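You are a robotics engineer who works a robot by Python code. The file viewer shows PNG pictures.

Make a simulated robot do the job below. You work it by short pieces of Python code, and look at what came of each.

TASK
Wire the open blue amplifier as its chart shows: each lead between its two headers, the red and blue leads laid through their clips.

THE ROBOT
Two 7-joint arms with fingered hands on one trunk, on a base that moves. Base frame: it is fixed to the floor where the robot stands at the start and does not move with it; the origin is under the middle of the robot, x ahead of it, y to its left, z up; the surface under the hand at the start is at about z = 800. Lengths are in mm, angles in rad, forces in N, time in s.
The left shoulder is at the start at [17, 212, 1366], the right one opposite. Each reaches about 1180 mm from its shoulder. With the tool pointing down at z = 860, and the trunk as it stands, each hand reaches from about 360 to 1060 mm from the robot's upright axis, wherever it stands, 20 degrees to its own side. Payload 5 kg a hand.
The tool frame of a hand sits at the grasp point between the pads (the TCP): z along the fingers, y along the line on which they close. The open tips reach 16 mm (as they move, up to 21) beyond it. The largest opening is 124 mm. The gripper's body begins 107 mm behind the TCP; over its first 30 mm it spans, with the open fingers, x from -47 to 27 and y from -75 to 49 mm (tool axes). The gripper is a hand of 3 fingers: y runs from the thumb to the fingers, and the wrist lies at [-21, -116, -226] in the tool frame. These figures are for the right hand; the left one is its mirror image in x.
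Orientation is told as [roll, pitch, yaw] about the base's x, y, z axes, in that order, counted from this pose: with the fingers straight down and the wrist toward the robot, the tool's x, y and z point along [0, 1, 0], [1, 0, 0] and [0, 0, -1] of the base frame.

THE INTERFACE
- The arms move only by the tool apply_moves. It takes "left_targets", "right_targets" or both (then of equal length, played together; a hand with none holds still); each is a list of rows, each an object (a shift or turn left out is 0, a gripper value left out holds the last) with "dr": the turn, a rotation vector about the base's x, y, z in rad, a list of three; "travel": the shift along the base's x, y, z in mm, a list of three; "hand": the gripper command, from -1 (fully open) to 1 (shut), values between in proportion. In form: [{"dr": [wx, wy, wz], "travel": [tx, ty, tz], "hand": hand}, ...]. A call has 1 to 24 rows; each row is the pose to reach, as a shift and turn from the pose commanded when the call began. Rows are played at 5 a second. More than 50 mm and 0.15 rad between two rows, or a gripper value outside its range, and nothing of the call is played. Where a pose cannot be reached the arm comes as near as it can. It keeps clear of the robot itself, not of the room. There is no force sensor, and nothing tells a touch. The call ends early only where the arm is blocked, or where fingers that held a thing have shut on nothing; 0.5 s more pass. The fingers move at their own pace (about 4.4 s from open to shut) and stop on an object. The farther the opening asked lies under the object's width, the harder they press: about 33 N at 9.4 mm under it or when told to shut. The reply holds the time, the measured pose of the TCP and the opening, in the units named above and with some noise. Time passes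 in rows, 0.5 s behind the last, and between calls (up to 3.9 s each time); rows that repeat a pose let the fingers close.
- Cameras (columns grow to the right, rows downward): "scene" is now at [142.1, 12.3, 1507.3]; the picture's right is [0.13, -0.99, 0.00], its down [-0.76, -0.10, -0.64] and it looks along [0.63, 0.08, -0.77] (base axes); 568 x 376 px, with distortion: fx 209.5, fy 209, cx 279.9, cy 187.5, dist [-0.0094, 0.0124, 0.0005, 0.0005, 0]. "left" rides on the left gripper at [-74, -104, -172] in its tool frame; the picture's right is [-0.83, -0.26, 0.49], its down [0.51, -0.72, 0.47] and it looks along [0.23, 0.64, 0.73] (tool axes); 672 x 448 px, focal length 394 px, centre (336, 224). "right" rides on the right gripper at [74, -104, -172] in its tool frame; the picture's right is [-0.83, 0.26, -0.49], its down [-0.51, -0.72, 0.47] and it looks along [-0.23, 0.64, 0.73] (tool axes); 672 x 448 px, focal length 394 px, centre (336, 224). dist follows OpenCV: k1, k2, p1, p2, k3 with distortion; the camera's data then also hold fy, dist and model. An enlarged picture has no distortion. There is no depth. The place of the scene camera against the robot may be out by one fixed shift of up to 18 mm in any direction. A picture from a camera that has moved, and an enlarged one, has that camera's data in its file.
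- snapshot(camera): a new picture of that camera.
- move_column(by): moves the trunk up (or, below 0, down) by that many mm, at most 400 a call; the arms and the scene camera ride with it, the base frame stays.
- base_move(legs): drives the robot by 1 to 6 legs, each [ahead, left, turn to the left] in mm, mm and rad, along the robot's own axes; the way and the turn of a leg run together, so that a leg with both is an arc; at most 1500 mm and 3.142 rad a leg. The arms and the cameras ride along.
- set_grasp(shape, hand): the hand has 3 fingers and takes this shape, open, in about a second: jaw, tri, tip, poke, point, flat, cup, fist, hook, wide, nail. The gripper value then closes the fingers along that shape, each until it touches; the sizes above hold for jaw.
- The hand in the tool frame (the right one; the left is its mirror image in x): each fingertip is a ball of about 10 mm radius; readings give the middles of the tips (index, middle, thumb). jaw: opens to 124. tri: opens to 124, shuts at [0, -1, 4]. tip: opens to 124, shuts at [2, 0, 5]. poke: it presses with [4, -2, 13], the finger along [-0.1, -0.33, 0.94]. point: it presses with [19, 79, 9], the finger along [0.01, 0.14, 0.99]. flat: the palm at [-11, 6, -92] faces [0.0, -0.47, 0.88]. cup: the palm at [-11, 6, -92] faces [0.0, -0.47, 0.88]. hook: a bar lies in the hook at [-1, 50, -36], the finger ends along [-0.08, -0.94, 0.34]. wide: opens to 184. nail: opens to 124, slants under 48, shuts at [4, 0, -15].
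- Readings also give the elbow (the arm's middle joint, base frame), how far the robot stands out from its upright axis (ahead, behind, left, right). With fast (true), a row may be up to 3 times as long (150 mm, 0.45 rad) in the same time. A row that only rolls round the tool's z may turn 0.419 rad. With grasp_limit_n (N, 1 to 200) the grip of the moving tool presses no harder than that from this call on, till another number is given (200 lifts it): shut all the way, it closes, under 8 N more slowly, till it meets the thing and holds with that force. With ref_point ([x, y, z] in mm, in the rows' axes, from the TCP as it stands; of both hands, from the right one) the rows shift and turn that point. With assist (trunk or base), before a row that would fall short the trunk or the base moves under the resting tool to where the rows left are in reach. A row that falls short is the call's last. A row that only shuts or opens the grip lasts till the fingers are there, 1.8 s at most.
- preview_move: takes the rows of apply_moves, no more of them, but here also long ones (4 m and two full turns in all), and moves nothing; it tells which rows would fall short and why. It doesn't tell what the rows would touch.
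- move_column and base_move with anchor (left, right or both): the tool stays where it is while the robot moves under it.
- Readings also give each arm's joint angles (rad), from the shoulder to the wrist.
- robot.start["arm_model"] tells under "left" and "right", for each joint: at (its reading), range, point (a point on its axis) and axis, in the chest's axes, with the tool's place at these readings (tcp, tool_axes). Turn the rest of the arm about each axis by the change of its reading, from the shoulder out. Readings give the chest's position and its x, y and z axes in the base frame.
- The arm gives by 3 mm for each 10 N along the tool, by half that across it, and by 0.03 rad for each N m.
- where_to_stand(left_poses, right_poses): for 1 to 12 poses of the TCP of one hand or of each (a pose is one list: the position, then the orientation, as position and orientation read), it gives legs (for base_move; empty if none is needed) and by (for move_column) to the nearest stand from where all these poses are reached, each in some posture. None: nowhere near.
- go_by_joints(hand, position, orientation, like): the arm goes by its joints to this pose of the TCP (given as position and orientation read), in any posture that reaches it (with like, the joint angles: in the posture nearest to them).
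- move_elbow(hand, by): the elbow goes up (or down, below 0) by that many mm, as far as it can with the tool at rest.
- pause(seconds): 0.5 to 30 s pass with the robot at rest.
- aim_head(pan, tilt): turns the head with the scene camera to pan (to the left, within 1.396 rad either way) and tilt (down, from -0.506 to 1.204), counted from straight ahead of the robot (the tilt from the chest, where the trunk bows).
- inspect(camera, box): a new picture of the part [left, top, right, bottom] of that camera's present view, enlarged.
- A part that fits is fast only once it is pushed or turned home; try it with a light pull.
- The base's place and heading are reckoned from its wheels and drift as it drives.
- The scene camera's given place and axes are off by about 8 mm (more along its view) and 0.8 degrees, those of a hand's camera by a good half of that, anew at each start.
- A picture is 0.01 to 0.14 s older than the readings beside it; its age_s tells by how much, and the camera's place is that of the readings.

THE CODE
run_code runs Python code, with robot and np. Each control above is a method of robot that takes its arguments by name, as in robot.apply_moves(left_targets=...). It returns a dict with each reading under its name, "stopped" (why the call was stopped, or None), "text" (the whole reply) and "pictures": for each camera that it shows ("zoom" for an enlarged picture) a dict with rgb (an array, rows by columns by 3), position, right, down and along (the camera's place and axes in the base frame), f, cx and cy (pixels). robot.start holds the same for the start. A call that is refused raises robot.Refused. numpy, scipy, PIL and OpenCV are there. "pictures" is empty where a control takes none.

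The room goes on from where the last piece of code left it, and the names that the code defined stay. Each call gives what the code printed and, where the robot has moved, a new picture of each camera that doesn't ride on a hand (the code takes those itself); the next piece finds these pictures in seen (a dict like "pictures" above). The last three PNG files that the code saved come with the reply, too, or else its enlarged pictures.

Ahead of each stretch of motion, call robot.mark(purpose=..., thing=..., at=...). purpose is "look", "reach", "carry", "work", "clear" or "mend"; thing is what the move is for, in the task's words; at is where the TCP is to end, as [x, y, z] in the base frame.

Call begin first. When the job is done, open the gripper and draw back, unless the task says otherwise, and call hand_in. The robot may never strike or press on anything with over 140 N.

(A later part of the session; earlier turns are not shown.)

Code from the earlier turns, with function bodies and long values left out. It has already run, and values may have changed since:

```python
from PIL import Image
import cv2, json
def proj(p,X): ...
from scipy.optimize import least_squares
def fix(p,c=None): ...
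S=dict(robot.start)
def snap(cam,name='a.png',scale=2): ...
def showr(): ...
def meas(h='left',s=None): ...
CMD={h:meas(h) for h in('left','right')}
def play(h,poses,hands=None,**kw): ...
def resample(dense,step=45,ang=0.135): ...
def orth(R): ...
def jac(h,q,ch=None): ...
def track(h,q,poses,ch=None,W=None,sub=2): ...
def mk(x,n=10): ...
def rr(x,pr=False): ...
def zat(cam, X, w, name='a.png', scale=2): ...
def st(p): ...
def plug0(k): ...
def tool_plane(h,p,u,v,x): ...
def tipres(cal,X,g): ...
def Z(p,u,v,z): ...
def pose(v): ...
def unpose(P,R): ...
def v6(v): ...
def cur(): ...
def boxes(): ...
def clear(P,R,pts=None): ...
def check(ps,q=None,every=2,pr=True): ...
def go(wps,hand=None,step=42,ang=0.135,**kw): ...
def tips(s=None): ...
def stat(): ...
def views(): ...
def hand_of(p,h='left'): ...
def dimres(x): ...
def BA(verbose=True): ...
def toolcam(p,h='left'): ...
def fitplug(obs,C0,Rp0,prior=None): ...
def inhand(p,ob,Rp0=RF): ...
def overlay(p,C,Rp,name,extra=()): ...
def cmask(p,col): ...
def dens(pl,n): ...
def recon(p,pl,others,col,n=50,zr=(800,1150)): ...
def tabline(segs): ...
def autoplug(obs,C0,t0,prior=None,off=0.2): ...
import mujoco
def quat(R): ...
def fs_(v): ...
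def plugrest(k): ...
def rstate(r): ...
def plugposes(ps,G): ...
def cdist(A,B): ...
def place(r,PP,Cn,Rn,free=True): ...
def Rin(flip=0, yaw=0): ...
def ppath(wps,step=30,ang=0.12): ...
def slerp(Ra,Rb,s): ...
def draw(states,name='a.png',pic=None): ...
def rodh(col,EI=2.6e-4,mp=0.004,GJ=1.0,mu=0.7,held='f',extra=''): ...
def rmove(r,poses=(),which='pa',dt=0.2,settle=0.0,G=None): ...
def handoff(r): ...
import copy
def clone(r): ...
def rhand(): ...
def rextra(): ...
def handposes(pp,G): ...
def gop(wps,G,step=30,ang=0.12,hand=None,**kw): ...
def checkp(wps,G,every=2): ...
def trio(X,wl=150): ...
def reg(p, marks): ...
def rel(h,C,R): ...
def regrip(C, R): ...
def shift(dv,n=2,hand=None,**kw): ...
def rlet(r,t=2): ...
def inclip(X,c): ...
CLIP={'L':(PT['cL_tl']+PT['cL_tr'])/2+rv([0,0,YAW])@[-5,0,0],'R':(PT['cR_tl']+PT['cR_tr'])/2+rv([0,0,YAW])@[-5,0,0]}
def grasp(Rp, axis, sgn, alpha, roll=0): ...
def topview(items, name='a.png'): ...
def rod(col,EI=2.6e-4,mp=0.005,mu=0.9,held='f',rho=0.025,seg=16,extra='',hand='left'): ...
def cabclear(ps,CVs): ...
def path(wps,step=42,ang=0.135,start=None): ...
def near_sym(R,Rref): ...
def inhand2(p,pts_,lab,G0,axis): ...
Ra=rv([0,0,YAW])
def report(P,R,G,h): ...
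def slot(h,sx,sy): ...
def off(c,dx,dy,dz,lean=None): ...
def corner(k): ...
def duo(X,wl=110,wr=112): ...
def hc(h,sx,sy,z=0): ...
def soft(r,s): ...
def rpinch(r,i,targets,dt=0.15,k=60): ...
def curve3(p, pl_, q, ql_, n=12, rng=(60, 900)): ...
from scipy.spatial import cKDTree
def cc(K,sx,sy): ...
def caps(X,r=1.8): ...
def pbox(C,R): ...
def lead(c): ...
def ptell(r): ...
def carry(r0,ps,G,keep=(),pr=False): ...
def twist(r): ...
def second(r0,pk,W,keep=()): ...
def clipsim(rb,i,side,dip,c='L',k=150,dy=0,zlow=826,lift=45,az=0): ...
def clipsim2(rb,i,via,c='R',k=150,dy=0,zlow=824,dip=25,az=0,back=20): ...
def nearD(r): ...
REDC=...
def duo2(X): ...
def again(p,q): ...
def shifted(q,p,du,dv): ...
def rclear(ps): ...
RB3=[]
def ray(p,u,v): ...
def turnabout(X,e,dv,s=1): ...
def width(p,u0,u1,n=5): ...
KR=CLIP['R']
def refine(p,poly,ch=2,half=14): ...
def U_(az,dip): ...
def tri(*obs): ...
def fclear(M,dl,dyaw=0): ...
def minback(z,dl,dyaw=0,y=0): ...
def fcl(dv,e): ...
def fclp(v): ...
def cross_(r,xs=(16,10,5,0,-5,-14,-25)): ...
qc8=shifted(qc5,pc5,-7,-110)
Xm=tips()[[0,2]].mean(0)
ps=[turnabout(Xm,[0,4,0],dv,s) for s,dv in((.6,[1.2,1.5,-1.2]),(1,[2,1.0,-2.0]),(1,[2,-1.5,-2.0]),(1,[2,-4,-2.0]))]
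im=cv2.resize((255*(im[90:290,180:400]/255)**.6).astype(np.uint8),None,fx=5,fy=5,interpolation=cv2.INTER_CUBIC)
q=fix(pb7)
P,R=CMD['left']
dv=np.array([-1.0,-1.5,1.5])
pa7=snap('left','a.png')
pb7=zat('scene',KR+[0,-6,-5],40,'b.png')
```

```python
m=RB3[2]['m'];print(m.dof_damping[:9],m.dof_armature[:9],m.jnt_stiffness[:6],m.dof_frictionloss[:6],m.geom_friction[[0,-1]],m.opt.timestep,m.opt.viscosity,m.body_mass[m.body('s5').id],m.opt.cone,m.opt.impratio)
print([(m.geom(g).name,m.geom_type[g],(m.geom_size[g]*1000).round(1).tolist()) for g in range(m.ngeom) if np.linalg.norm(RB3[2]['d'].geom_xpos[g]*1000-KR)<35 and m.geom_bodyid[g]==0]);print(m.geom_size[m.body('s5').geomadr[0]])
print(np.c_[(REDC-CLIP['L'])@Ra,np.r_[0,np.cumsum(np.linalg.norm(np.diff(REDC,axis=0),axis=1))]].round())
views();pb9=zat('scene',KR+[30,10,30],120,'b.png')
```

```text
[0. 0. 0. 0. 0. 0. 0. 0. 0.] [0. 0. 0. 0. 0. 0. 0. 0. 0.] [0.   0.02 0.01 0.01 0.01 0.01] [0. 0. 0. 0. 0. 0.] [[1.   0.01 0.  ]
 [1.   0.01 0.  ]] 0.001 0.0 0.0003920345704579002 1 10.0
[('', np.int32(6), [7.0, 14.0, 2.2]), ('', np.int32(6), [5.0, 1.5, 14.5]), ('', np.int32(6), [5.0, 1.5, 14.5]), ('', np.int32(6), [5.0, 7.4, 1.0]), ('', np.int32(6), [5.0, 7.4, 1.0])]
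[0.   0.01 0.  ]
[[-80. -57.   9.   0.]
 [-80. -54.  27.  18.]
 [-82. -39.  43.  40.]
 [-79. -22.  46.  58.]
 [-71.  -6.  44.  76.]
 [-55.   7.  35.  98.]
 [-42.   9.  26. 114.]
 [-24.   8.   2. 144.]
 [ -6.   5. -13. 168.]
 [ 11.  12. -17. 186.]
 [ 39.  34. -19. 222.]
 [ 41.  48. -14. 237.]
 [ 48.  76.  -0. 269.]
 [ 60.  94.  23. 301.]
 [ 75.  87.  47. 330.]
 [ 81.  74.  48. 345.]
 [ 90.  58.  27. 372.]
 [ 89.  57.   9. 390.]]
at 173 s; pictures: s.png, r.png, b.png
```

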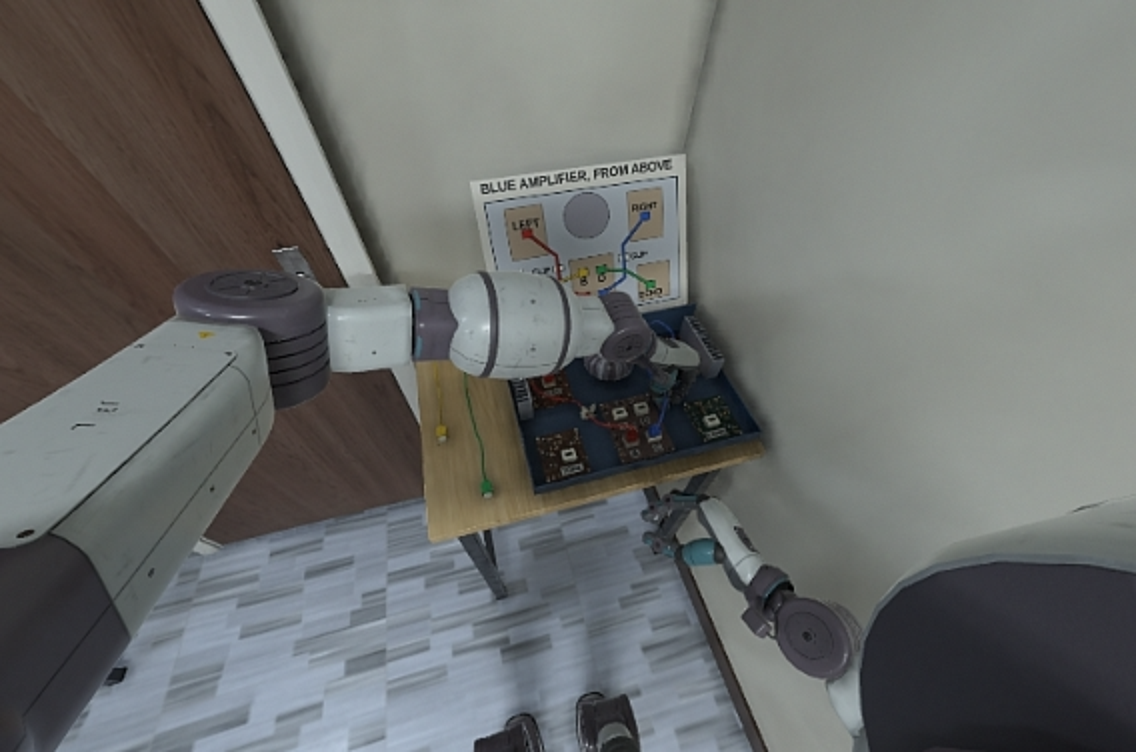

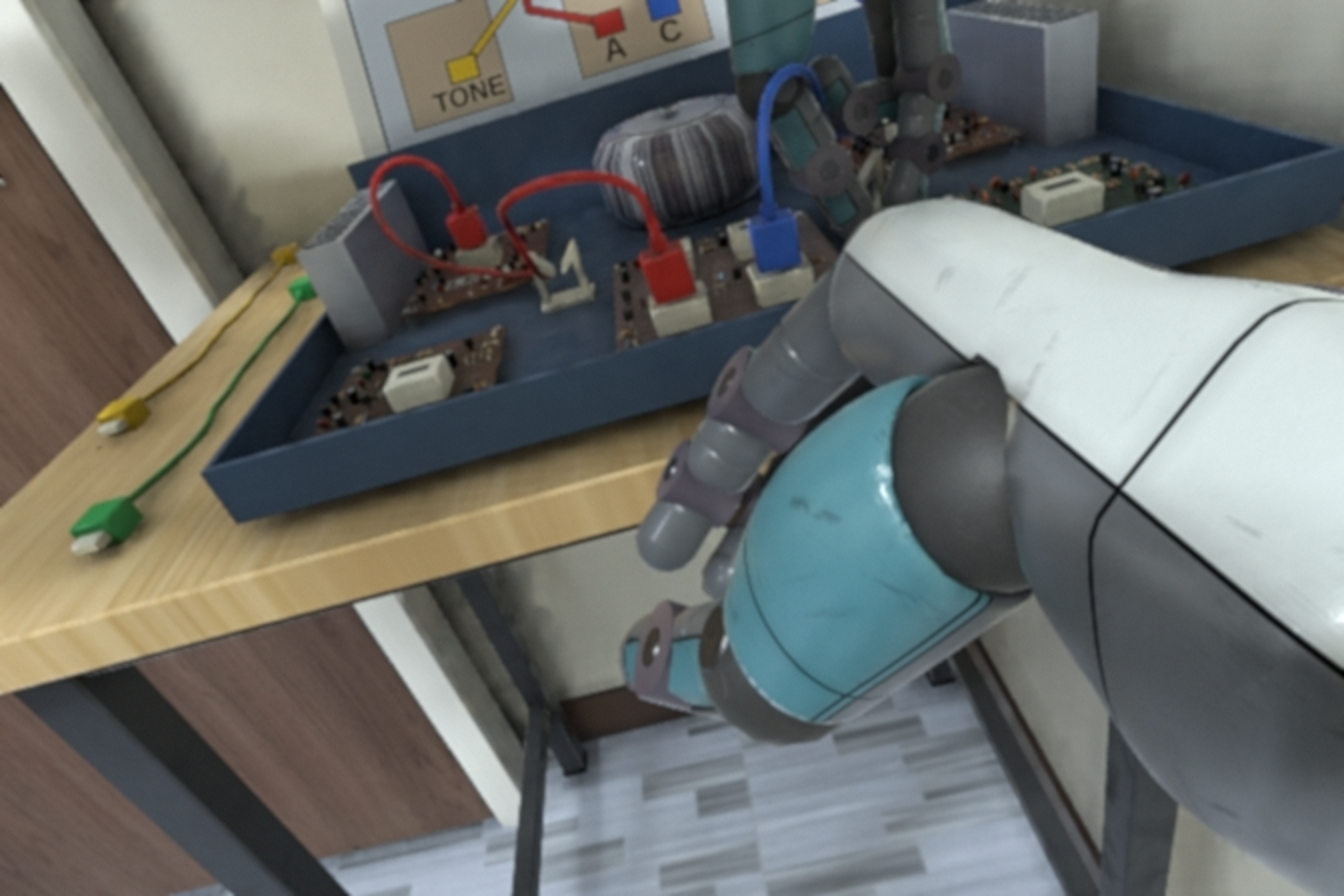

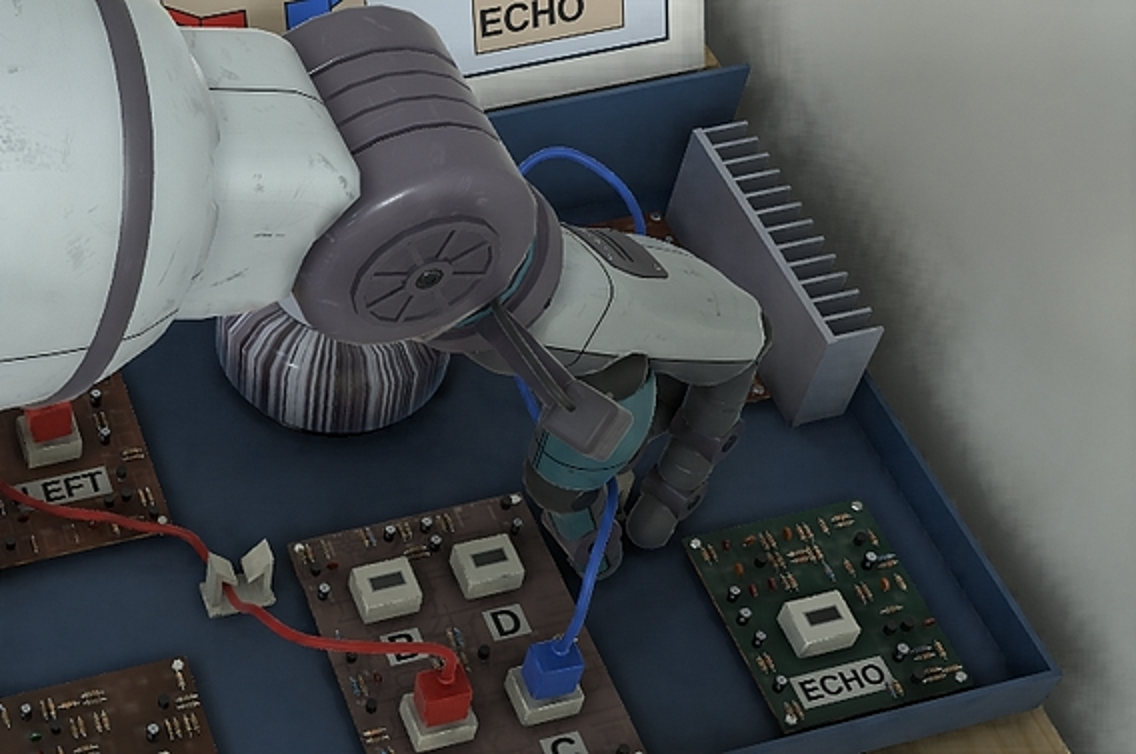

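```python
print(m.dof_damping[12:15]*1e6,m.dof_armature[12:15]*1e6,m.jnt_stiffness[3]*1e3,m.geom_size[m.body('s5').geomadr[0]]*1000)
def variant(r,mu=1,dm=1):
    m2=copy.copy(r['m']);m2.geom_friction[:,0]=mu;m2.dof_damping[:]*=dm;return dict(m=m2,d=copy.copy(r['d']),n=r['n'])
def sclip(r):
    X=dens(rstate(r)[0],800);L=(X-KR)@Ra;s=np.r_[0,np.cumsum(np.linalg.norm(np.diff(X,axis=0),axis=1))]
    j=np.linalg.norm((L-[0,0,-18])*[5,1,1],axis=1).argmin();t=L[j+6]-L[j-6]
    return f"s{s[j]:.0f} y{L[j,1]:.1f} z{L[j,2]:.0f} sk{np.degrees(np.arctan2(t[1],t[0])):.0f}" if L[j,2]<-8 else 'OUT'
def setin(i,az=-20,dip=25,b=20):
    r=clone(RB3[2]);X=rstate(r)[0];u0=X[i+1]-X[i-1];u0/=np.linalg.norm(u0);P1=KR+Ra@[b,0,18]
    rpinch(r,i,[(X[i]+(P1-X[i])*s+[0,0,15*np.sin(np.pi*s)],(u0*(1-s)+U_(az,dip)*s)/np.linalg.norm(u0*(1-s)+U_(az,dip)*s)) for s in np.linspace(.1,1,10)],k=400)
    rpinch(r,i,[(KR+Ra@[b,0,z],U_(az,dip)) for z in(12,6,6,6)],k=400);y=-cross_(r,(0,))[0][1]
    rpinch(r,i,[(KR+Ra@[b,y,z],U_(az,dip)) for z in(6,1,-5,-11,-17,-20,-20)],k=400);return r,y
IN={}
for i in(11,12,13,14):
    r,y=setin(i);IN[i]=(r,y);print(i,y,cross_(r,(5,0,-5)))
    for dy in(-5,5):
        r1=clone(r);rpinch(r1,i,[(KR+Ra@[20,y+dy,-20],U_(-20,25))]*3,k=400);out=[]
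        for mu in(.05,.3,.6,1):
            for dm in(3,1,.2):
                r2=variant(r1,mu,dm);rlet(r2,3);out.append(sclip(r2))
        print('  ',dy,out)
```

```text
[688.71 688.71 688.71] [0.2 0.2 0.2] 11.478579541452065 [1.8  7.84 0.  ]
11 -2.1 [[4.9, 0.9, -24.3], [0.2, 0.8, -23.7], [-5.0, 0.6, -22.4]]
   -5 ['s162 y-4.2 z-16 sk30', 's164 y-3.9 z-16 sk31', 's164 y-4.0 z-16 sk31', 's154 y-4.9 z-17 sk27', 's154 y-4.9 z-17 sk27', 's159 y-4.4 z-16 sk29', 's153 y-5.0 z-16 sk27', 's153 y-5.0 z-17 sk27', 's153 y-5.0 z-16 sk27', 's153 y-5.1 z-16 sk27', 's153 y-5.0 z-17 sk27', 's152 y-5.1 z-16 sk27']
   5 ['OUT', 'OUT', 's164 y-4.0 z-16 sk31', 'OUT', 'OUT', 's157 y-4.5 z-17 sk28', 's155 y0.1 z-19 sk29', 's155 y-0.3 z-19 sk29', 's152 y-5.1 z-16 sk27', 's155 y-0.0 z-19 sk29', 's155 y-0.5 z-19 sk28', 's152 y-5.1 z-16 sk27']
12 -1.5 [[4.9, 0.9, -25.0], [0.1, 0.6, -24.8], [-5.1, -0.1, -24.2]]
   -5 ['s170 y-3.6 z-16 sk33', 's170 y-3.7 z-16 sk33', 's164 y-4.0 z-16 sk31', 's170 y-3.6 z-16 sk33', 's170 y-3.6 z-16 sk33', 's168 y-3.8 z-16 sk33', 's170 y-3.6 z-16 sk33', 's170 y-3.7 z-16 sk33', 's167 y-3.9 z-16 sk32', 's170 y-3.6 z-16 sk33', 's169 y-3.7 z-16 sk33', 's166 y-3.8 z-16 sk32']
   5 ['s171 y-3.5 z-16 sk33', 's171 y-3.7 z-16 sk34', 's164 y-4.0 z-16 sk31', 's171 y-3.7 z-16 sk34', 's170 y-3.7 z-16 sk33', 's168 y-3.8 z-16 sk33', 's171 y-3.7 z-16 sk34', 's170 y-3.7 z-16 sk33', 's167 y-3.9 z-16 sk32', 's171 y-3.6 z-16 sk34', 's170 y-3.7 z-16 sk33', 's167 y-3.9 z-16 sk33']
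13 -2.2 [[5.0, 0.8, -25.5], [-0.1, 0.4, -25.7], [-4.9, -0.6, -25.7]]
   -5 ['s190 y-3.3 z-15 sk32', 's199 y-2.4 z-14 sk28', 'OUT', 's189 y-3.1 z-15 sk33', 's189 y-3.2 z-15 sk33', 's187 y-3.0 z-15 sk34', 's189 y-3.1 z-15 sk33', 's188 y-3.0 z-15 sk33', 's185 y-3.1 z-16 sk36', 's189 y-3.0 z-15 sk33', 's188 y-2.6 z-15 sk34', 's185 y-3.0 z-16 sk35']
   5 ['s188 y-2.9 z-15 sk34', 's191 y-3.2 z-14 sk31', 'OUT', 's188 y-2.9 z-15 sk33', 's188 y-3.0 z-15 sk34', 's187 y-2.9 z-15 sk35', 's188 y-2.9 z-15 sk33', 's188 y-3.1 z-15 sk34', 's186 y-2.8 z-16 sk35', 's188 y-3.1 z-15 sk34', 's188 y-2.9 z-15 sk34', 's185 y-2.9 z-16 sk35']
14 -3.1 [[5.0, 0.3, -25.5], [-0.1, 0.3, -25.7], [-5.0, 0.3, -25.8]]
   -5 ['OUT', 'OUT', 'OUT', 's220 y-1.3 z-13 sk26', 'OUT', 'OUT', 's214 y-2.0 z-14 sk25', 's210 y-2.0 z-14 sk26', 's212 y3.5 z-16 sk25', 's214 y-1.8 z-14 sk26', 's210 y-2.0 z-14 sk26', 's208 y3.9 z-15 sk26']
   5 ['OUT', 'OUT', 'OUT', 's217 y-2.1 z-14 sk26', 'OUT', 'OUT', 's211 y-1.8 z-14 sk26', 's210 y-1.9 z-14 sk26', 's212 y-1.9 z-14 sk26', 's211 y-2.0 z-14 sk26', 's208 y-1.9 z-14 sk27', 's204 y2.5 z-15 sk28']
at 173 s; pictures: none, as the robot has not moved
```

```python
qb9=fix(pb9);qa7=fix(pa7)
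print(curve3(qa7,[(905,790),(860,725),(800,682),(740,632),(690,595),(650,572),(610,560)],qc8,[(240,720),(225,400),(235,220),(290,90),(390,32),(470,70),(510,160),(535,260)],8).round(1))
print(curve3(qa7,[(362,657),(300,653),(230,643)],fix(pb7),[(340,190),(290,85),(260,20),(230,-60)],4).round(1))
def rhandmove(r,ps,dt=0.2):
    m,D=r['m'],r['d'];i=m.body('hand').mocapid[0]
    for P_,R_ in ps:
        if D.mocap_pos[i][2]>1.9: D.mocap_pos[i]=P_/1000;D.mocap_quat[i]=quat(R_)
        p0=D.mocap_pos[i].copy();q0=D.mocap_quat[i].copy();q1=quat(R_);q1=q1*(1 if q1@q0>=0 else -1);k=int(dt/.002)
        for s in np.arange(1,k+1)/k:
            D.mocap_pos[i]=p0+(P_/1000-p0)*s;q=q0+(q1-q0)*s;D.mocap_quat[i]=q/np.linalg.norm(q);mujoco.mj_step(m,D,2)
hb=m.body('hand');print([(int(m.geom_type[g]),(m.geom_pos[g]*1000).round().tolist(),(m.geom_size[g]*1000).round().tolist()) for g in range(hb.geomadr[0],hb.geomadr[0]+hb.geomnum[0])])
r=clone(RB3[2]);X=rstate(r)[0];rpinch(r,6,[(X[6]+(np.array([632,-224,882])-X[6])*s,U_(0,-20)) for s in(.3,.6,1,1,1)],k=100)
rhandmove(r,[meas('left')]);rlet(r,1);print(rstate(r)[0].round().astype(int).tolist())
W=[[628,-232,846,-72,-11,1],[648,-227,858,-79,-12,0],[690,-223,850,-86,-13,0],[722,-222,838,-89,-14,0]]
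ps=path(W,step=16);check(ps,every=2)
for P_,R_ in ps:
    rhandmove(r,[(P_+[0,0,2.5],R_)]);X=dens(rstate(r)[0],400);L=(X-P_-[0,0,2.5])@R_;j=np.linalg.norm(L*[6,1,1],axis=1).argmin();print(P_.round(),L[j].round(1),j*392//400)
rlet(r,1);print(rstate(r)[0].round().astype(int).tolist());print(cabclear(ps,[rstate(r)[0][16:]]))
```

```text
[[ 564.8 -178.8  871.4    0.3]
 [ 567.3 -182.3  886.1    0.2]
 [ 571.6 -185.5  893.1    0.6]
 [ 577.4 -189.1  895.8    0.9]
 [ 583.3 -193.9  897.3    0.4]
 [ 590.2 -199.4  897.     0.9]
 [ 602.2 -209.4  887.1    0.1]
 [ 611.9 -212.7  888.4   32.9]]
[[ 683.2 -205.2  862.6    0. ]
 [ 706.9 -210.   851.7    0.1]
 [ 724.3 -212.5  849.3    2.3]
 [ 701.8 -202.2  881.9   32. ]]
[(2, [-2.0, 27.0, -11.0], [10.0, 0.0, 0.0]), (2, [-4.0, 38.0, -39.0], [11.0, 0.0, 0.0]), (2, [-6.0, 38.0, -65.0], [11.0, 0.0, 0.0]), (2, [-8.0, 38.0, -92.0], [12.0, 0.0, 0.0]), (2, [0.0, -32.0, -20.0], [12.0, 0.0, 0.0]), (2, [0.0, -45.0, -58.0], [14.0, 0.0, 0.0]), (2, [0.0, -40.0, -85.0], [22.0, 0.0, 0.0]), (2, [13.0, -3.0, -68.0], [10.0, 0.0, 0.0]), (2, [14.0, -6.0, -50.0], [10.0, 0.0, 0.0]), (2, [15.0, 12.0, -44.0], [10.0, 0.0, 0.0]), (2, [15.0, 29.0, -40.0], [11.0, 0.0, 0.0]), (2, [16.0, 38.0, -92.0], [12.0, 0.0, 0.0]), (2, [5.0, 20.0, -110.0], [25.0, 0.0, 0.0]), (2, [5.0, -10.0, -130.0], [28.0, 0.0, 0.0]), (2, [10.0, -45.0, -150.0], [33.0, 0.0, 0.0]), (2, [15.0, -75.0, -180.0], [40.0, 0.0, 0.0]), (2, [21.0, -116.0, -226.0], [55.0, 0.0, 0.0]), (2, [-74.0, -104.0, -172.0], [24.0, 0.0, 0.0]), (2, [-45.0, -104.0, -190.0], [16.0, 0.0, 0.0]), (3, [-3.0, 32.0, -25.0], [10.0, 15.0, 0.0]), (3, [-6.0, 38.0, -66.0], [10.0, 27.0, 0.0]), (3, [0.0, -38.0, -39.0], [10.0, 20.0, 0.0]), (3, [0.0, -42.0, -72.0], [10.0, 14.0, 0.0])]
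[[567, -177, 854], [571, -180, 868], [580, -188, 879], [591, -197, 884], [603, -207, 886], [616, -216, 886], [630, -223, 885], [644, -230, 883], [659, -233, 878], [672, -233, 870], [685, -231, 862], [699, -226, 855], [713, -221, 850], [727, -216, 850], [742, -213, 853], [757, -210, 858], [770, -212, 867], [780, -217, 878], [785, -227, 889], [784, -240, 898], [779, -254, 903], [768, -264, 900], [757, -274, 894], [748, -281, 883], [742, -285, 869], [740, -284, 853]]
1 [ 628 -232  848  -73  -11    1] [ 1.45  0.06 -1.84  1.44  1.36 -0.61  0.22] [ 578  307 1215] err 0.0 [(26, 'floor', 0), (38, 'table', 0)]
3 [ 653 -226  858  -80  -12    0] [ 1.43  0.06 -1.77  1.34  1.62 -0.67 -0.17] [ 575  304 1207] err 0.0 [(36, 'floor', 5), (47, 'trafo', 10)]
5 [ 681 -224  852  -85  -13    0] [ 1.39  0.02 -1.7   1.2   1.75 -0.77 -0.43] [ 569  288 1192] err 0.0 [(17, 'trafo', 6), (31, 'floor', 5)]
7 [ 709 -222  844  -88  -14    0] [ 1.36 -0.03 -1.65  1.04  1.84 -0.86 -0.62] [ 563  264 1181] err 0.0 [(-12, 'trafo', 6), (22, 'floor', 5)]
8 [ 722 -222  838  -89  -14    0] [ 1.34 -0.06 -1.62  0.95  1.87 -0.91 -0.7 ] [ 559  249 1177] err 0.0 [(-17, 'trafo', 6), (17, 'floor', 5)]
[ 629. -233.  838.] [ -0.4   0.1 -43.4] 102
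[ 630. -231.  852.] [  0.1 -16.7 -38.2] 98
[ 641. -228.  860.] [ -0.2 -21.4 -29.5] 104
[ 655. -226.  862.] [ -0.  -18.5 -23.6] 120
[ 669. -224.  860.] [ -0.  -18.1 -19.4] 136
[ 683. -223.  856.] [ -0.1 -19.  -14.9] 151
[ 697. -223.  853.] [ -0.2 -22.7  -9.4] 164
[ 711. -222.  848.] [  0.4 -25.5  -7.4] 178
[ 724. -222.  842.] [ -0.2 -26.5  -6.8] 190
[[567, -177, 854], [570, -177, 869], [579, -180, 882], [592, -184, 889], [607, -189, 892], [622, -192, 892], [637, -194, 888], [652, -194, 884], [666, -195, 878], [680, -195, 870], [694, -195, 862], [708, -195, 855], [723, -195, 851], [739, -195, 852], [754, -198, 856], [768, -202, 861], [780, -208, 869], [787, -217, 879], [791, -229, 889], [789, -243, 896], [782, -256, 901], [770, -266, 899], [759, -275, 893], [749, -282, 883], [742, -285, 869], [740, -284, 853]]
[(74, 12), (76, 12), (71, 12), (60, 12), (49, 12), (38, 12), (28, 12), (20, 12), (15, 2)]
at 173 s; pictures: none, as the robot has not moved
```

```python
W=[[626,-234,845,-71,-11,1],[646,-229,857,-78,-13,0],[688,-227,850,-86,-17,0],[720,-227.5,838,-89,-19,0]]
ps=path(W,step=19);check(ps,every=3)
robot.mark(purpose='mend',thing='blue lead',at=[720,-227,845])
go(W,hand=0.78,step=19);print(tips().round(1))
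T=tips();M=(T[0]+T[2])/2
pa4=zat('left',M+[-25,0,0],260,'a.png');pb4=zat('scene',M,56,'b.png');pc4=zat('right',M+[0,0,10],130,'c.png')
```

```text
2 [ 650 -229  857  -79  -13    0] [ 1.42  0.06 -1.77  1.34  1.62 -0.67 -0.14] [ 575  304 1206] err 0.0 [(36, 'floor', 5), (48, 'table', 5)]
5 [ 703 -227  845  -88  -18    0] [ 1.34 -0.05 -1.62  0.98  1.9  -0.92 -0.64] [ 559  251 1175] err 0.0 [(-9, 'trafo', 6), (24, 'floor', 5)]
6 [ 720 -228  838  -89  -19    0] [ 1.33 -0.11 -1.59  0.84  1.94 -0.99 -0.75] [ 553  226 1172] err 0.0 [(-11, 'trafo', 6), (17, 'floor', 5)]
t 174.7 None cmd [ 720.  -227.5  838.   -89.   -19.     0. ] meas [ 718.78 -227.73  840.88  -89.13  -19.14    0.06] w 14.6 tips [[-2.4, 16.7, 5.2], [13.2, -4.5, -56.4], [-0.3, -17.2, 3.9]] q [1.321, -0.108, -1.573, 0.836, 1.922, -1.004, -0.749] elb [551.9, 224.0, 1170.2]
[[ 717.5 -244.5  840.7]
 [ 752.1 -222.8  893.8]
 [ 719.4 -210.5  841.2]]
at 175 s; pictures: scene, a.png, b.png, c.png
```

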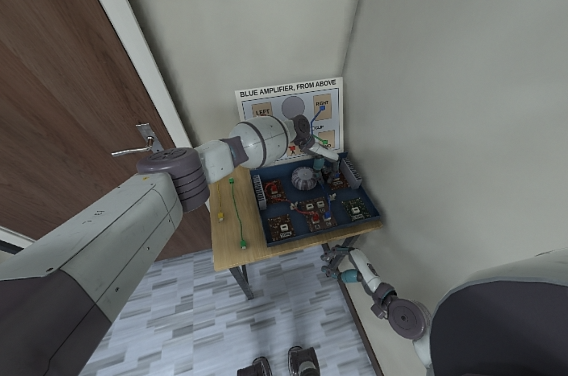

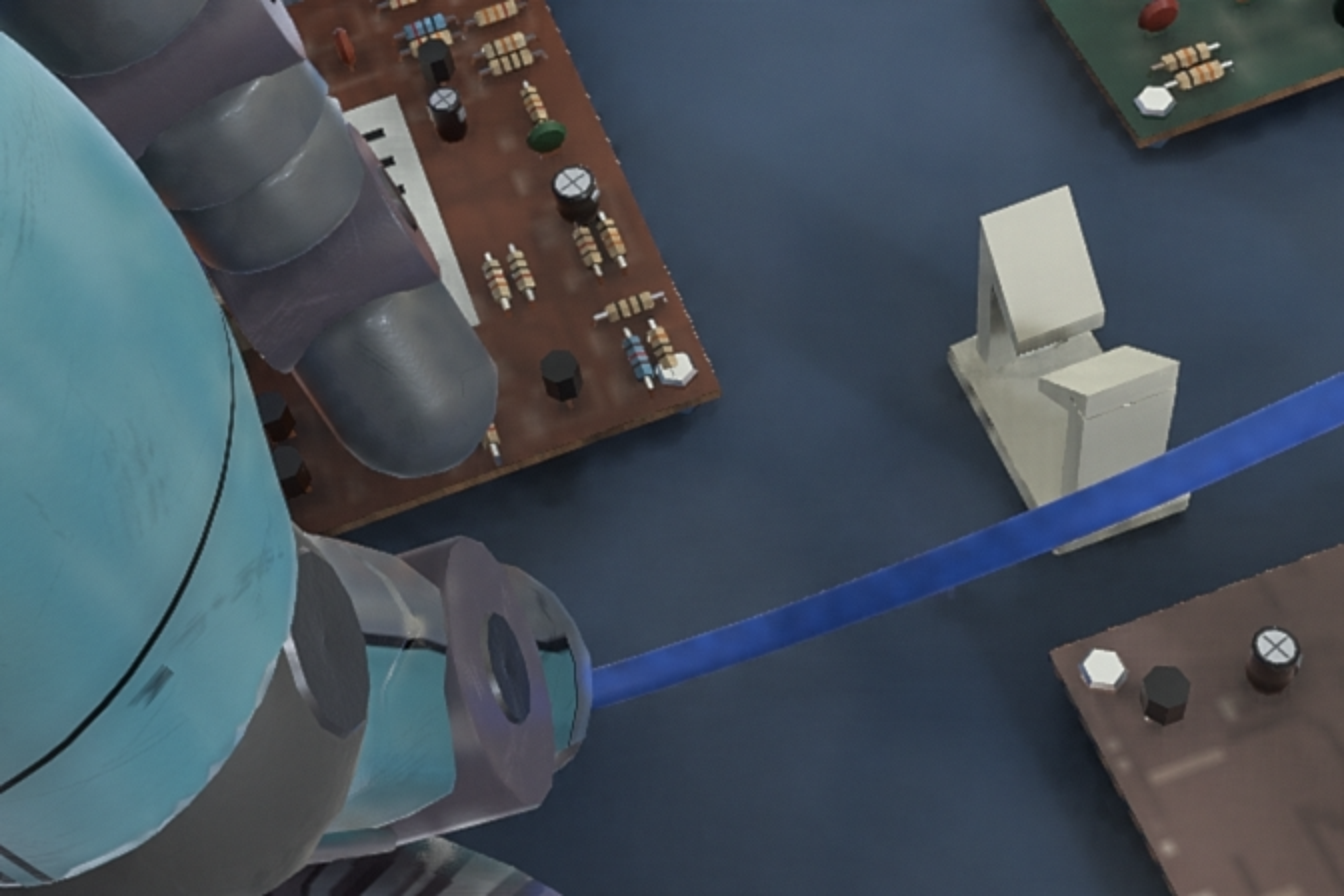

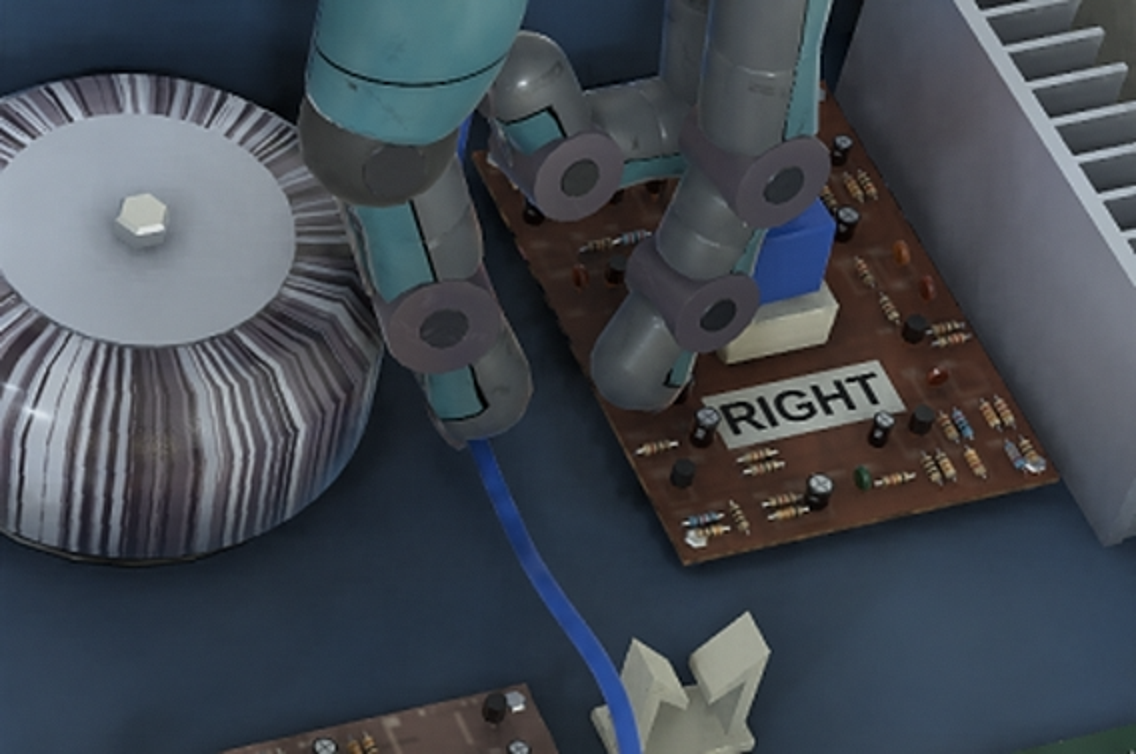

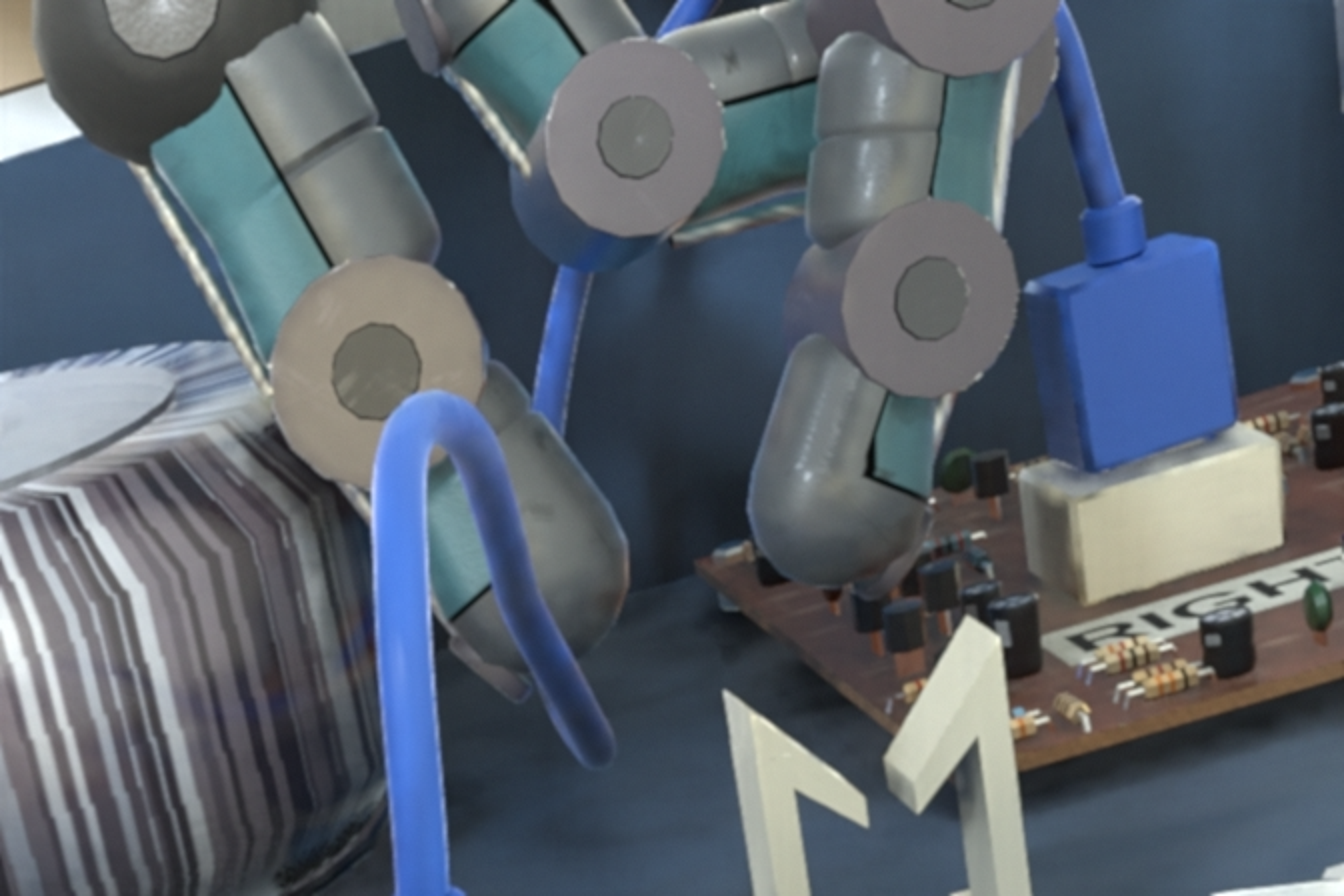

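```python
for ro in(-25,25):
    P_,R_=pose([710,-196,880,-92,-22,ro]);print(ro,(P_+np.array(S['left_fingertips'])@R_.T).round())
ro=25 if (pose([0,0,0,-92,-22,25])[1]@[0,-1,0])[2]>0 else -25
W=[[717,-222,864,-90,-20,ro*.3],[712,-198,886,-92,-22,ro]]
ps=path(W,step=19);check(ps,every=1)
```

```text
-25 [[ 711. -211.  886.]
 [ 744. -167.  924.]
 [ 709. -180.  874.]]
25 [[ 705. -211.  873.]
 [ 744. -219.  928.]
 [ 714. -181.  887.]]
0 [ 718 -225  856  -90  -20    4] [ 1.36 -0.13 -1.6   0.82  1.91 -1.07 -0.71] [ 557  212 1188] err 0.0 [(1, 'trafo', 5), (33, 'floor', 0)]
1 [ 716 -218  871  -90  -20   11] [ 1.41 -0.19 -1.63  0.76  1.91 -1.18 -0.7 ] [ 558  187 1209] err 0.0 [(-1, 'trafo', 5), (46, 'floor', 0)]
2 [ 714 -209  881  -91  -21   18] [ 1.44 -0.25 -1.67  0.67  1.9  -1.29 -0.7 ] [ 554  157 1224] err 0.0 [(9, 'trafo', 5), (55, 'floor', 0)]
3 [ 712 -198  886  -92  -22   25] [ 1.45 -0.33 -1.71  0.56  1.89 -1.41 -0.73] [ 544  124 1233] err 0.0 [(14, 'trafo', 0), (57, 'floor', 0)]
at 175 s; pictures: none, as the robot has not moved
```

```python
print([j['range'] for j in (robot.start['arm_model']['left']['joints'] if 'joints' in robot.start['arm_model']['left'] else [])], robot.start['arm_model']['left'].keys())
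W=[[716,-221,864,-90,-20,4],[710,-197,886,-92,-21,14]]
go(W,hand=0.7,step=19);print(tips().round(1))
pa4=zat('left',[680,-200,850],290,'a.png');pc4=zat('right',[690,-195,860],130,'c.png');pb4=zat('scene',[690,-200,870],56,'b.png')
```

```text
[] dict_keys(['at', 'range', 'point', 'axis', 'slides', 'tcp', 'tool_axes'])
t 175.9 None cmd [ 710. -197.  886.  -92.  -21.   14.] meas [ 710.54 -197.45  887.08  -91.8   -20.97   13.82] w 19.3 tips [[-1.9, 17.2, 5.3], [13.2, -4.5, -56.4], [0.2, -20.9, 4.3]] q [1.44, -0.157, -1.655, 0.822, 1.915, -1.229, -0.674] elb [566.6, 201.5, 1221.8]
[[ 707.4 -213.9  882.8]
 [ 745.  -208.7  938.2]
 [ 714.1 -177.3  891.5]]
at 176 s; pictures: scene, a.png, c.png, b.png
```

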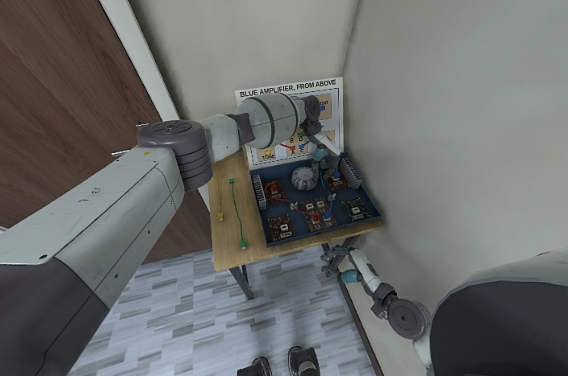

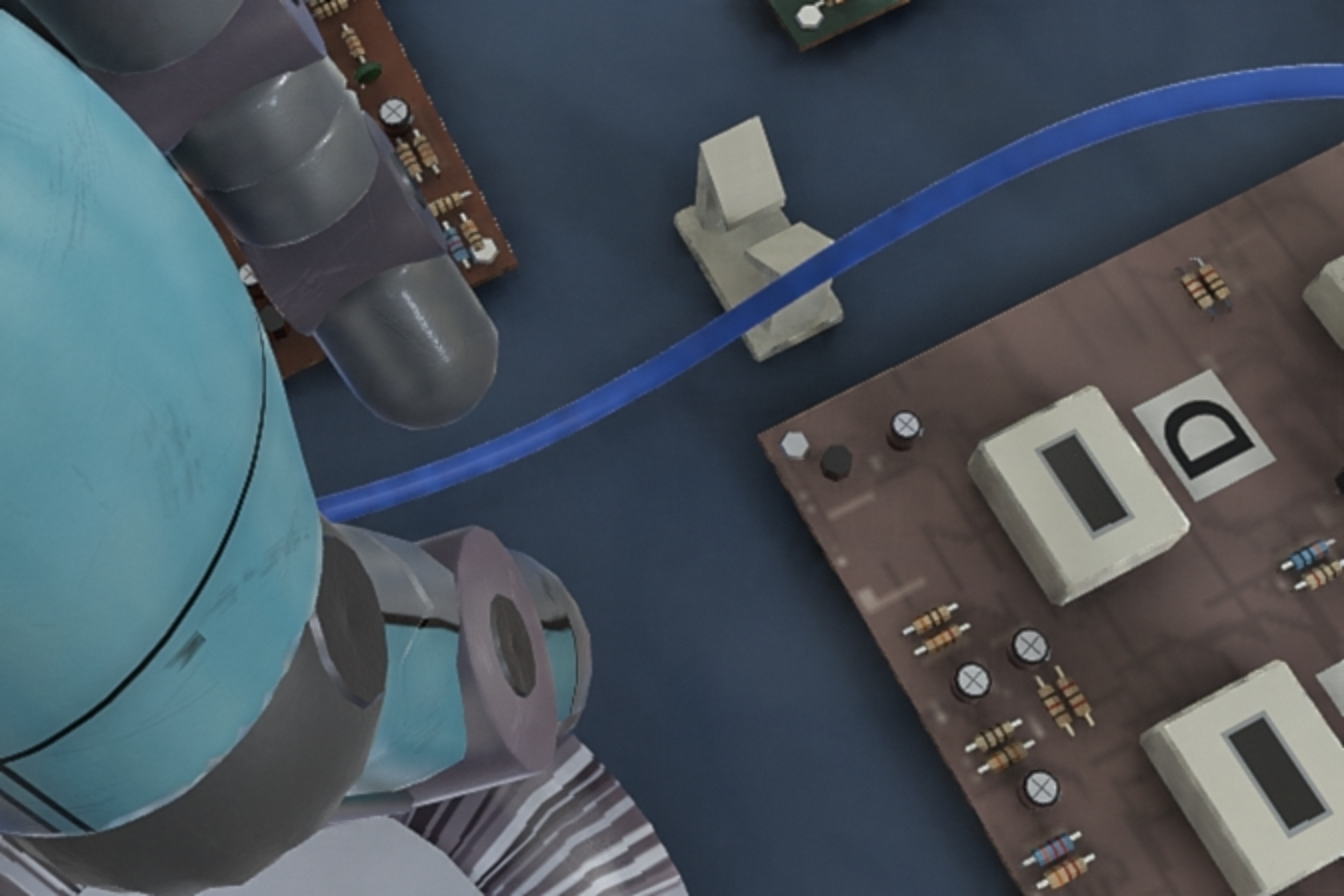

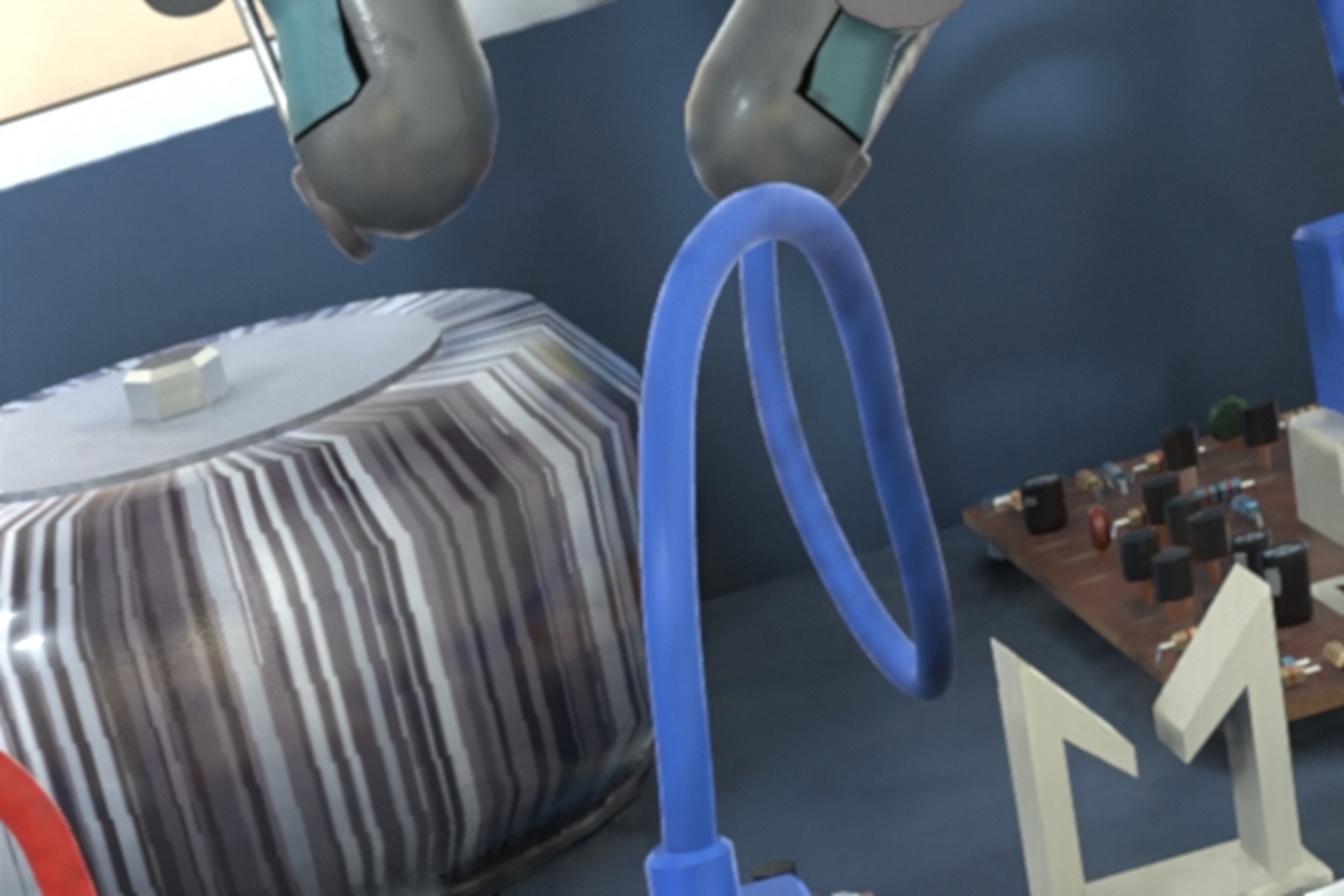

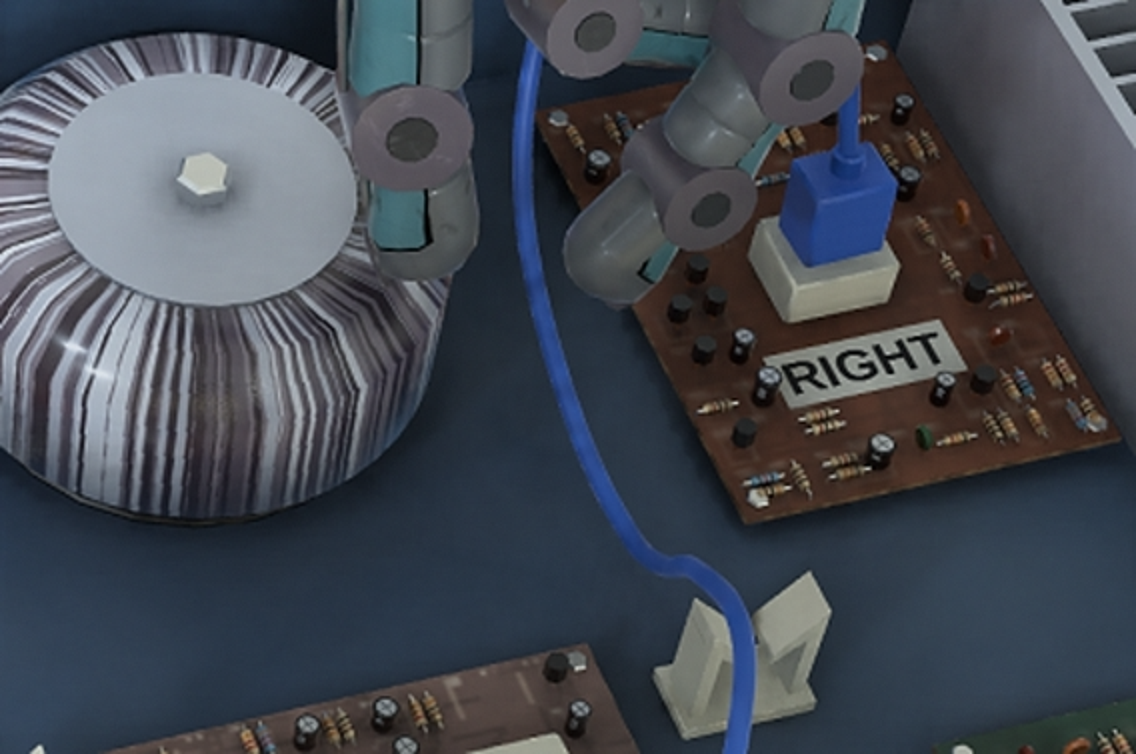

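```python
qa=reg(pa4,[(slot('hD',-1,-1),(1077,429)),(slot('hD',-1,1),(1133,517)),(slot('hD',1,-1),(1036,450)),(slot('hD',1,1),(1093,538)),(cc(KR,-1,-1),(757,116)),(cc(KR,1,-1),(699,145))])
qc=reg(pc4,[(cc(KR,-1,-1),(1270,585)),(cc(KR,1,-1),(1236,564)),(cc(KR,1,1),(991,638)),(cc(KR,-1,1),(1017,660))])
qb=reg(pb4,[(cc(KR,-1,-1),(831,612)),(cc(KR,1,-1),(810,572)),(cc(KR,1,1),(695,598)),(cc(KR,-1,1),(716,639))])
La=[(330,508),(400,490),(470,465),(540,433),(610,398),(680,358),(750,312),(820,266),(900,219),(1000,165),(1100,122),(1200,94),(1300,81)]
Sb=[(535,50),(523,120),(523,220),(535,300),(560,385),(592,470),(625,530),(655,562),(685,566),(715,585),(738,620),(745,680),(735,750)]
Rf=[(758,250),(765,340),(787,440),(825,540),(870,625),(905,668),(928,680)]
Rn=[(928,680),(935,640),(922,560),(898,460),(872,350),(845,270),(810,225),(775,210),(720,238),(680,320),(666,450),(672,650),(688,850)]
Y1=curve3(qb,Sb[:8],qc,Rf+Rn[1:3],14);Y2=curve3(qa,La[:7],qc,Rf+Rn[1:4],10);Y3=curve3(qa,La[6:],qc,Rn,10);Y4=curve3(qa,La,qb,Sb,16)
for Y in(Y1,Y2,Y3,Y4): print(Y.round(1))
```

```text
left reg [-0.27  1.18  0.43 -0.99 -0.32  0.79] res [-1.1   0.39 -0.01  0.14 -0.19 -0.12  0.02 -0.    0.57  0.45  0.63 -0.31]
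right reg [ 0.18  0.29  0.12 -0.39  0.21  0.28] res [-0.6   0.35  0.49 -0.03  0.03 -0.45  0.14  0.2 ]
scene reg [ 0.14 -0.26 -0.03  0.75  0.45 -0.16] res [ 0.2   0.23  0.   -0.03  0.03 -0.15 -0.14 -0.2 ]
[[ 779.2 -227.8  862.4   78.9]
 [ 770.  -222.7  860.9   34.8]
 [ 758.3 -217.6  862.1    3. ]
 [ 750.9 -215.6  857.9    0.4]
 [ 744.9 -214.4  852.     0.2]
 [ 738.9 -214.   845.9    0.3]
 [ 731.8 -214.   841.     0.3]
 [ 724.7 -214.4  836.4    0.4]
 [ 716.5 -214.7  833.2    0.1]
 [ 707.4 -214.5  831.5    2.9]
 [ 695.  -212.6  834.8    4.3]
 [ 683.2 -211.4  837.7    0.1]
 [ 662.6 -204.9  854.9    0.3]
 [ 644.6 -200.9  870.1    0.3]]
[[ 726.8 -212.8  845.2    0.3]
 [ 719.8 -214.   836.8    0.2]
 [ 712.4 -213.6  834.9    3.3]
 [ 705.1 -212.5  837.1    2.9]
 [ 698.2 -210.3  844.4    0.1]
 [ 691.7 -208.1  852.5    0.1]
 [ 685.4 -206.7  858.3    0.2]
 [ 679.4 -205.6  864.2    0.4]
 [ 673.6 -204.8  869.5    0.4]
 [ 667.9 -204.4  874.4    0.3]]
[[ 669.3 -202.6  880.2    0.4]
 [ 653.5 -212.7  852.8    0.1]
 [ 646.6 -211.1  861.6    0.6]
 [ 639.6 -209.6  868.7    0.8]
 [ 636.6 -205.1  884.6    0.7]
 [ 627.1 -206.   882.5    0.1]
 [ 619.4 -205.   884.3    4.4]
 [ 611.5 -203.5  885.4    0.2]
 [ 600.7 -203.1  880.4    0.1]
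 [ 589.8 -201.9  875.3    0.6]]
[[ 725.7 -203.8  874.4    0.1]
 [ 717.1 -214.2  834.8    0.1]
 [ 709.5 -193.6  900.6    0.1]
 [ 703.2 -188.5  917.4    0.1]
 [ 698.  -184.   933.2    0.2]
 [ 675.  -215.   832.6    0.2]
 [ 690.  -177.8  958.     0.2]
 [ 657.3 -213.2  848.7    0.3]
 [ 637.  -225.9  814.2    0.2]
 [ 642.3 -210.1  866.4    0.3]
 [ 634.9 -208.8  872.8    0.2]
 [ 624.5 -209.8  871.     0.1]
 [ 620.8 -205.2  884.     2.4]
 [ 615.8 -201.6  891.9    2.3]
 [ 608.9 -198.8  894.4    0.2]
 [ 600.8 -196.3  894.     0.3]]
at 176 s; pictures: none, as the robot has not moved
```

```python
from scipy.interpolate import CubicSpline
def fitcable(X0,obs,ws=0.03):
    X0=np.array(X0,float);t=np.r_[0,np.cumsum(np.linalg.norm(np.diff(X0,axis=0),axis=1))];tt=np.linspace(0,t[-1],1500)
    def res(x):
        Xs=CubicSpline(t,x.reshape(-1,3))(tt);o=[]
        for p,U in obs:
            V=proj(p,Xs).T*2;U=np.array(U,float);j=np.clip(cKDTree(V).query(U)[1],1,len(V)-2);T=V[j+1]-V[j-1];T/=np.linalg.norm(T,axis=1)[:,None]
            o.append(((U-V[j])[:,0]*T[:,1]-(U-V[j])[:,1]*T[:,0])/(2*p['f']/np.linalg.norm(Xs[j]-p['position'],axis=1)))
        return np.r_[np.concatenate(o),ws*(x-X0.ravel()),.05*np.diff(x.reshape(-1,3)-X0,2,axis=0).ravel()]
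    s=least_squares(res,X0.ravel(),diff_step=1e-4);print('rms',np.sqrt(np.mean(s.fun[:sum(len(u) for _,u in obs)]**2)).round(2));return CubicSpline(t,s.x.reshape(-1,3))(np.linspace(0,t[-1],60))
X0=[(567,-177,854),(569,-179,870),(580,-187,888),(601,-197,894),(627,-206,882),(650,-212,857),(675,-215,833),(700,-215,828),(725,-214.4,836.5),(751,-215.6,858),(765,-221,875)]
BC=fitcable(X0,[(qa,La),(qb,Sb[1:]),(qc,Rf+Rn[1:])]);sB=np.r_[0,np.cumsum(np.linalg.norm(np.diff(BC,axis=0),axis=1))];print(np.c_[BC,sB][26:52].round(1))
```

```text
rms 0.17
[[ 645.5 -210.8  863.2  117.8]
 [ 648.5 -211.5  859.9  122.4]
 [ 651.4 -212.1  856.4  126.9]
 [ 654.  -212.7  852.8  131.4]
 [ 656.6 -213.2  849.2  135.9]
 [ 659.2 -213.8  845.6  140.3]
 [ 661.8 -214.3  842.3  144.6]
 [ 664.6 -214.6  839.2  148.8]
 [ 667.6 -214.9  836.6  152.8]
 [ 671.  -215.1  834.4  156.8]
 [ 674.8 -215.   832.9  160.8]
 [ 678.9 -214.9  832.   165.1]
 [ 683.3 -214.6  831.6  169.5]
 [ 688.  -214.3  831.6  174.2]
 [ 692.7 -214.1  831.9  179. ]
 [ 697.6 -213.8  832.5  183.9]
 [ 702.4 -213.7  833.3  188.7]
 [ 707.2 -213.6  834.2  193.6]
 [ 711.9 -213.6  835.3  198.4]
 [ 716.5 -213.6  836.6  203.2]
 [ 721.  -213.7  838.1  207.9]
 [ 725.3 -213.7  839.8  212.6]
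 [ 729.5 -213.8  841.7  217.2]
 [ 733.6 -213.8  843.9  221.8]
 [ 737.5 -213.9  846.2  226.4]
 [ 741.3 -214.2  848.6  230.9]]
at 176 s; pictures: none, as the robot has not moved
```

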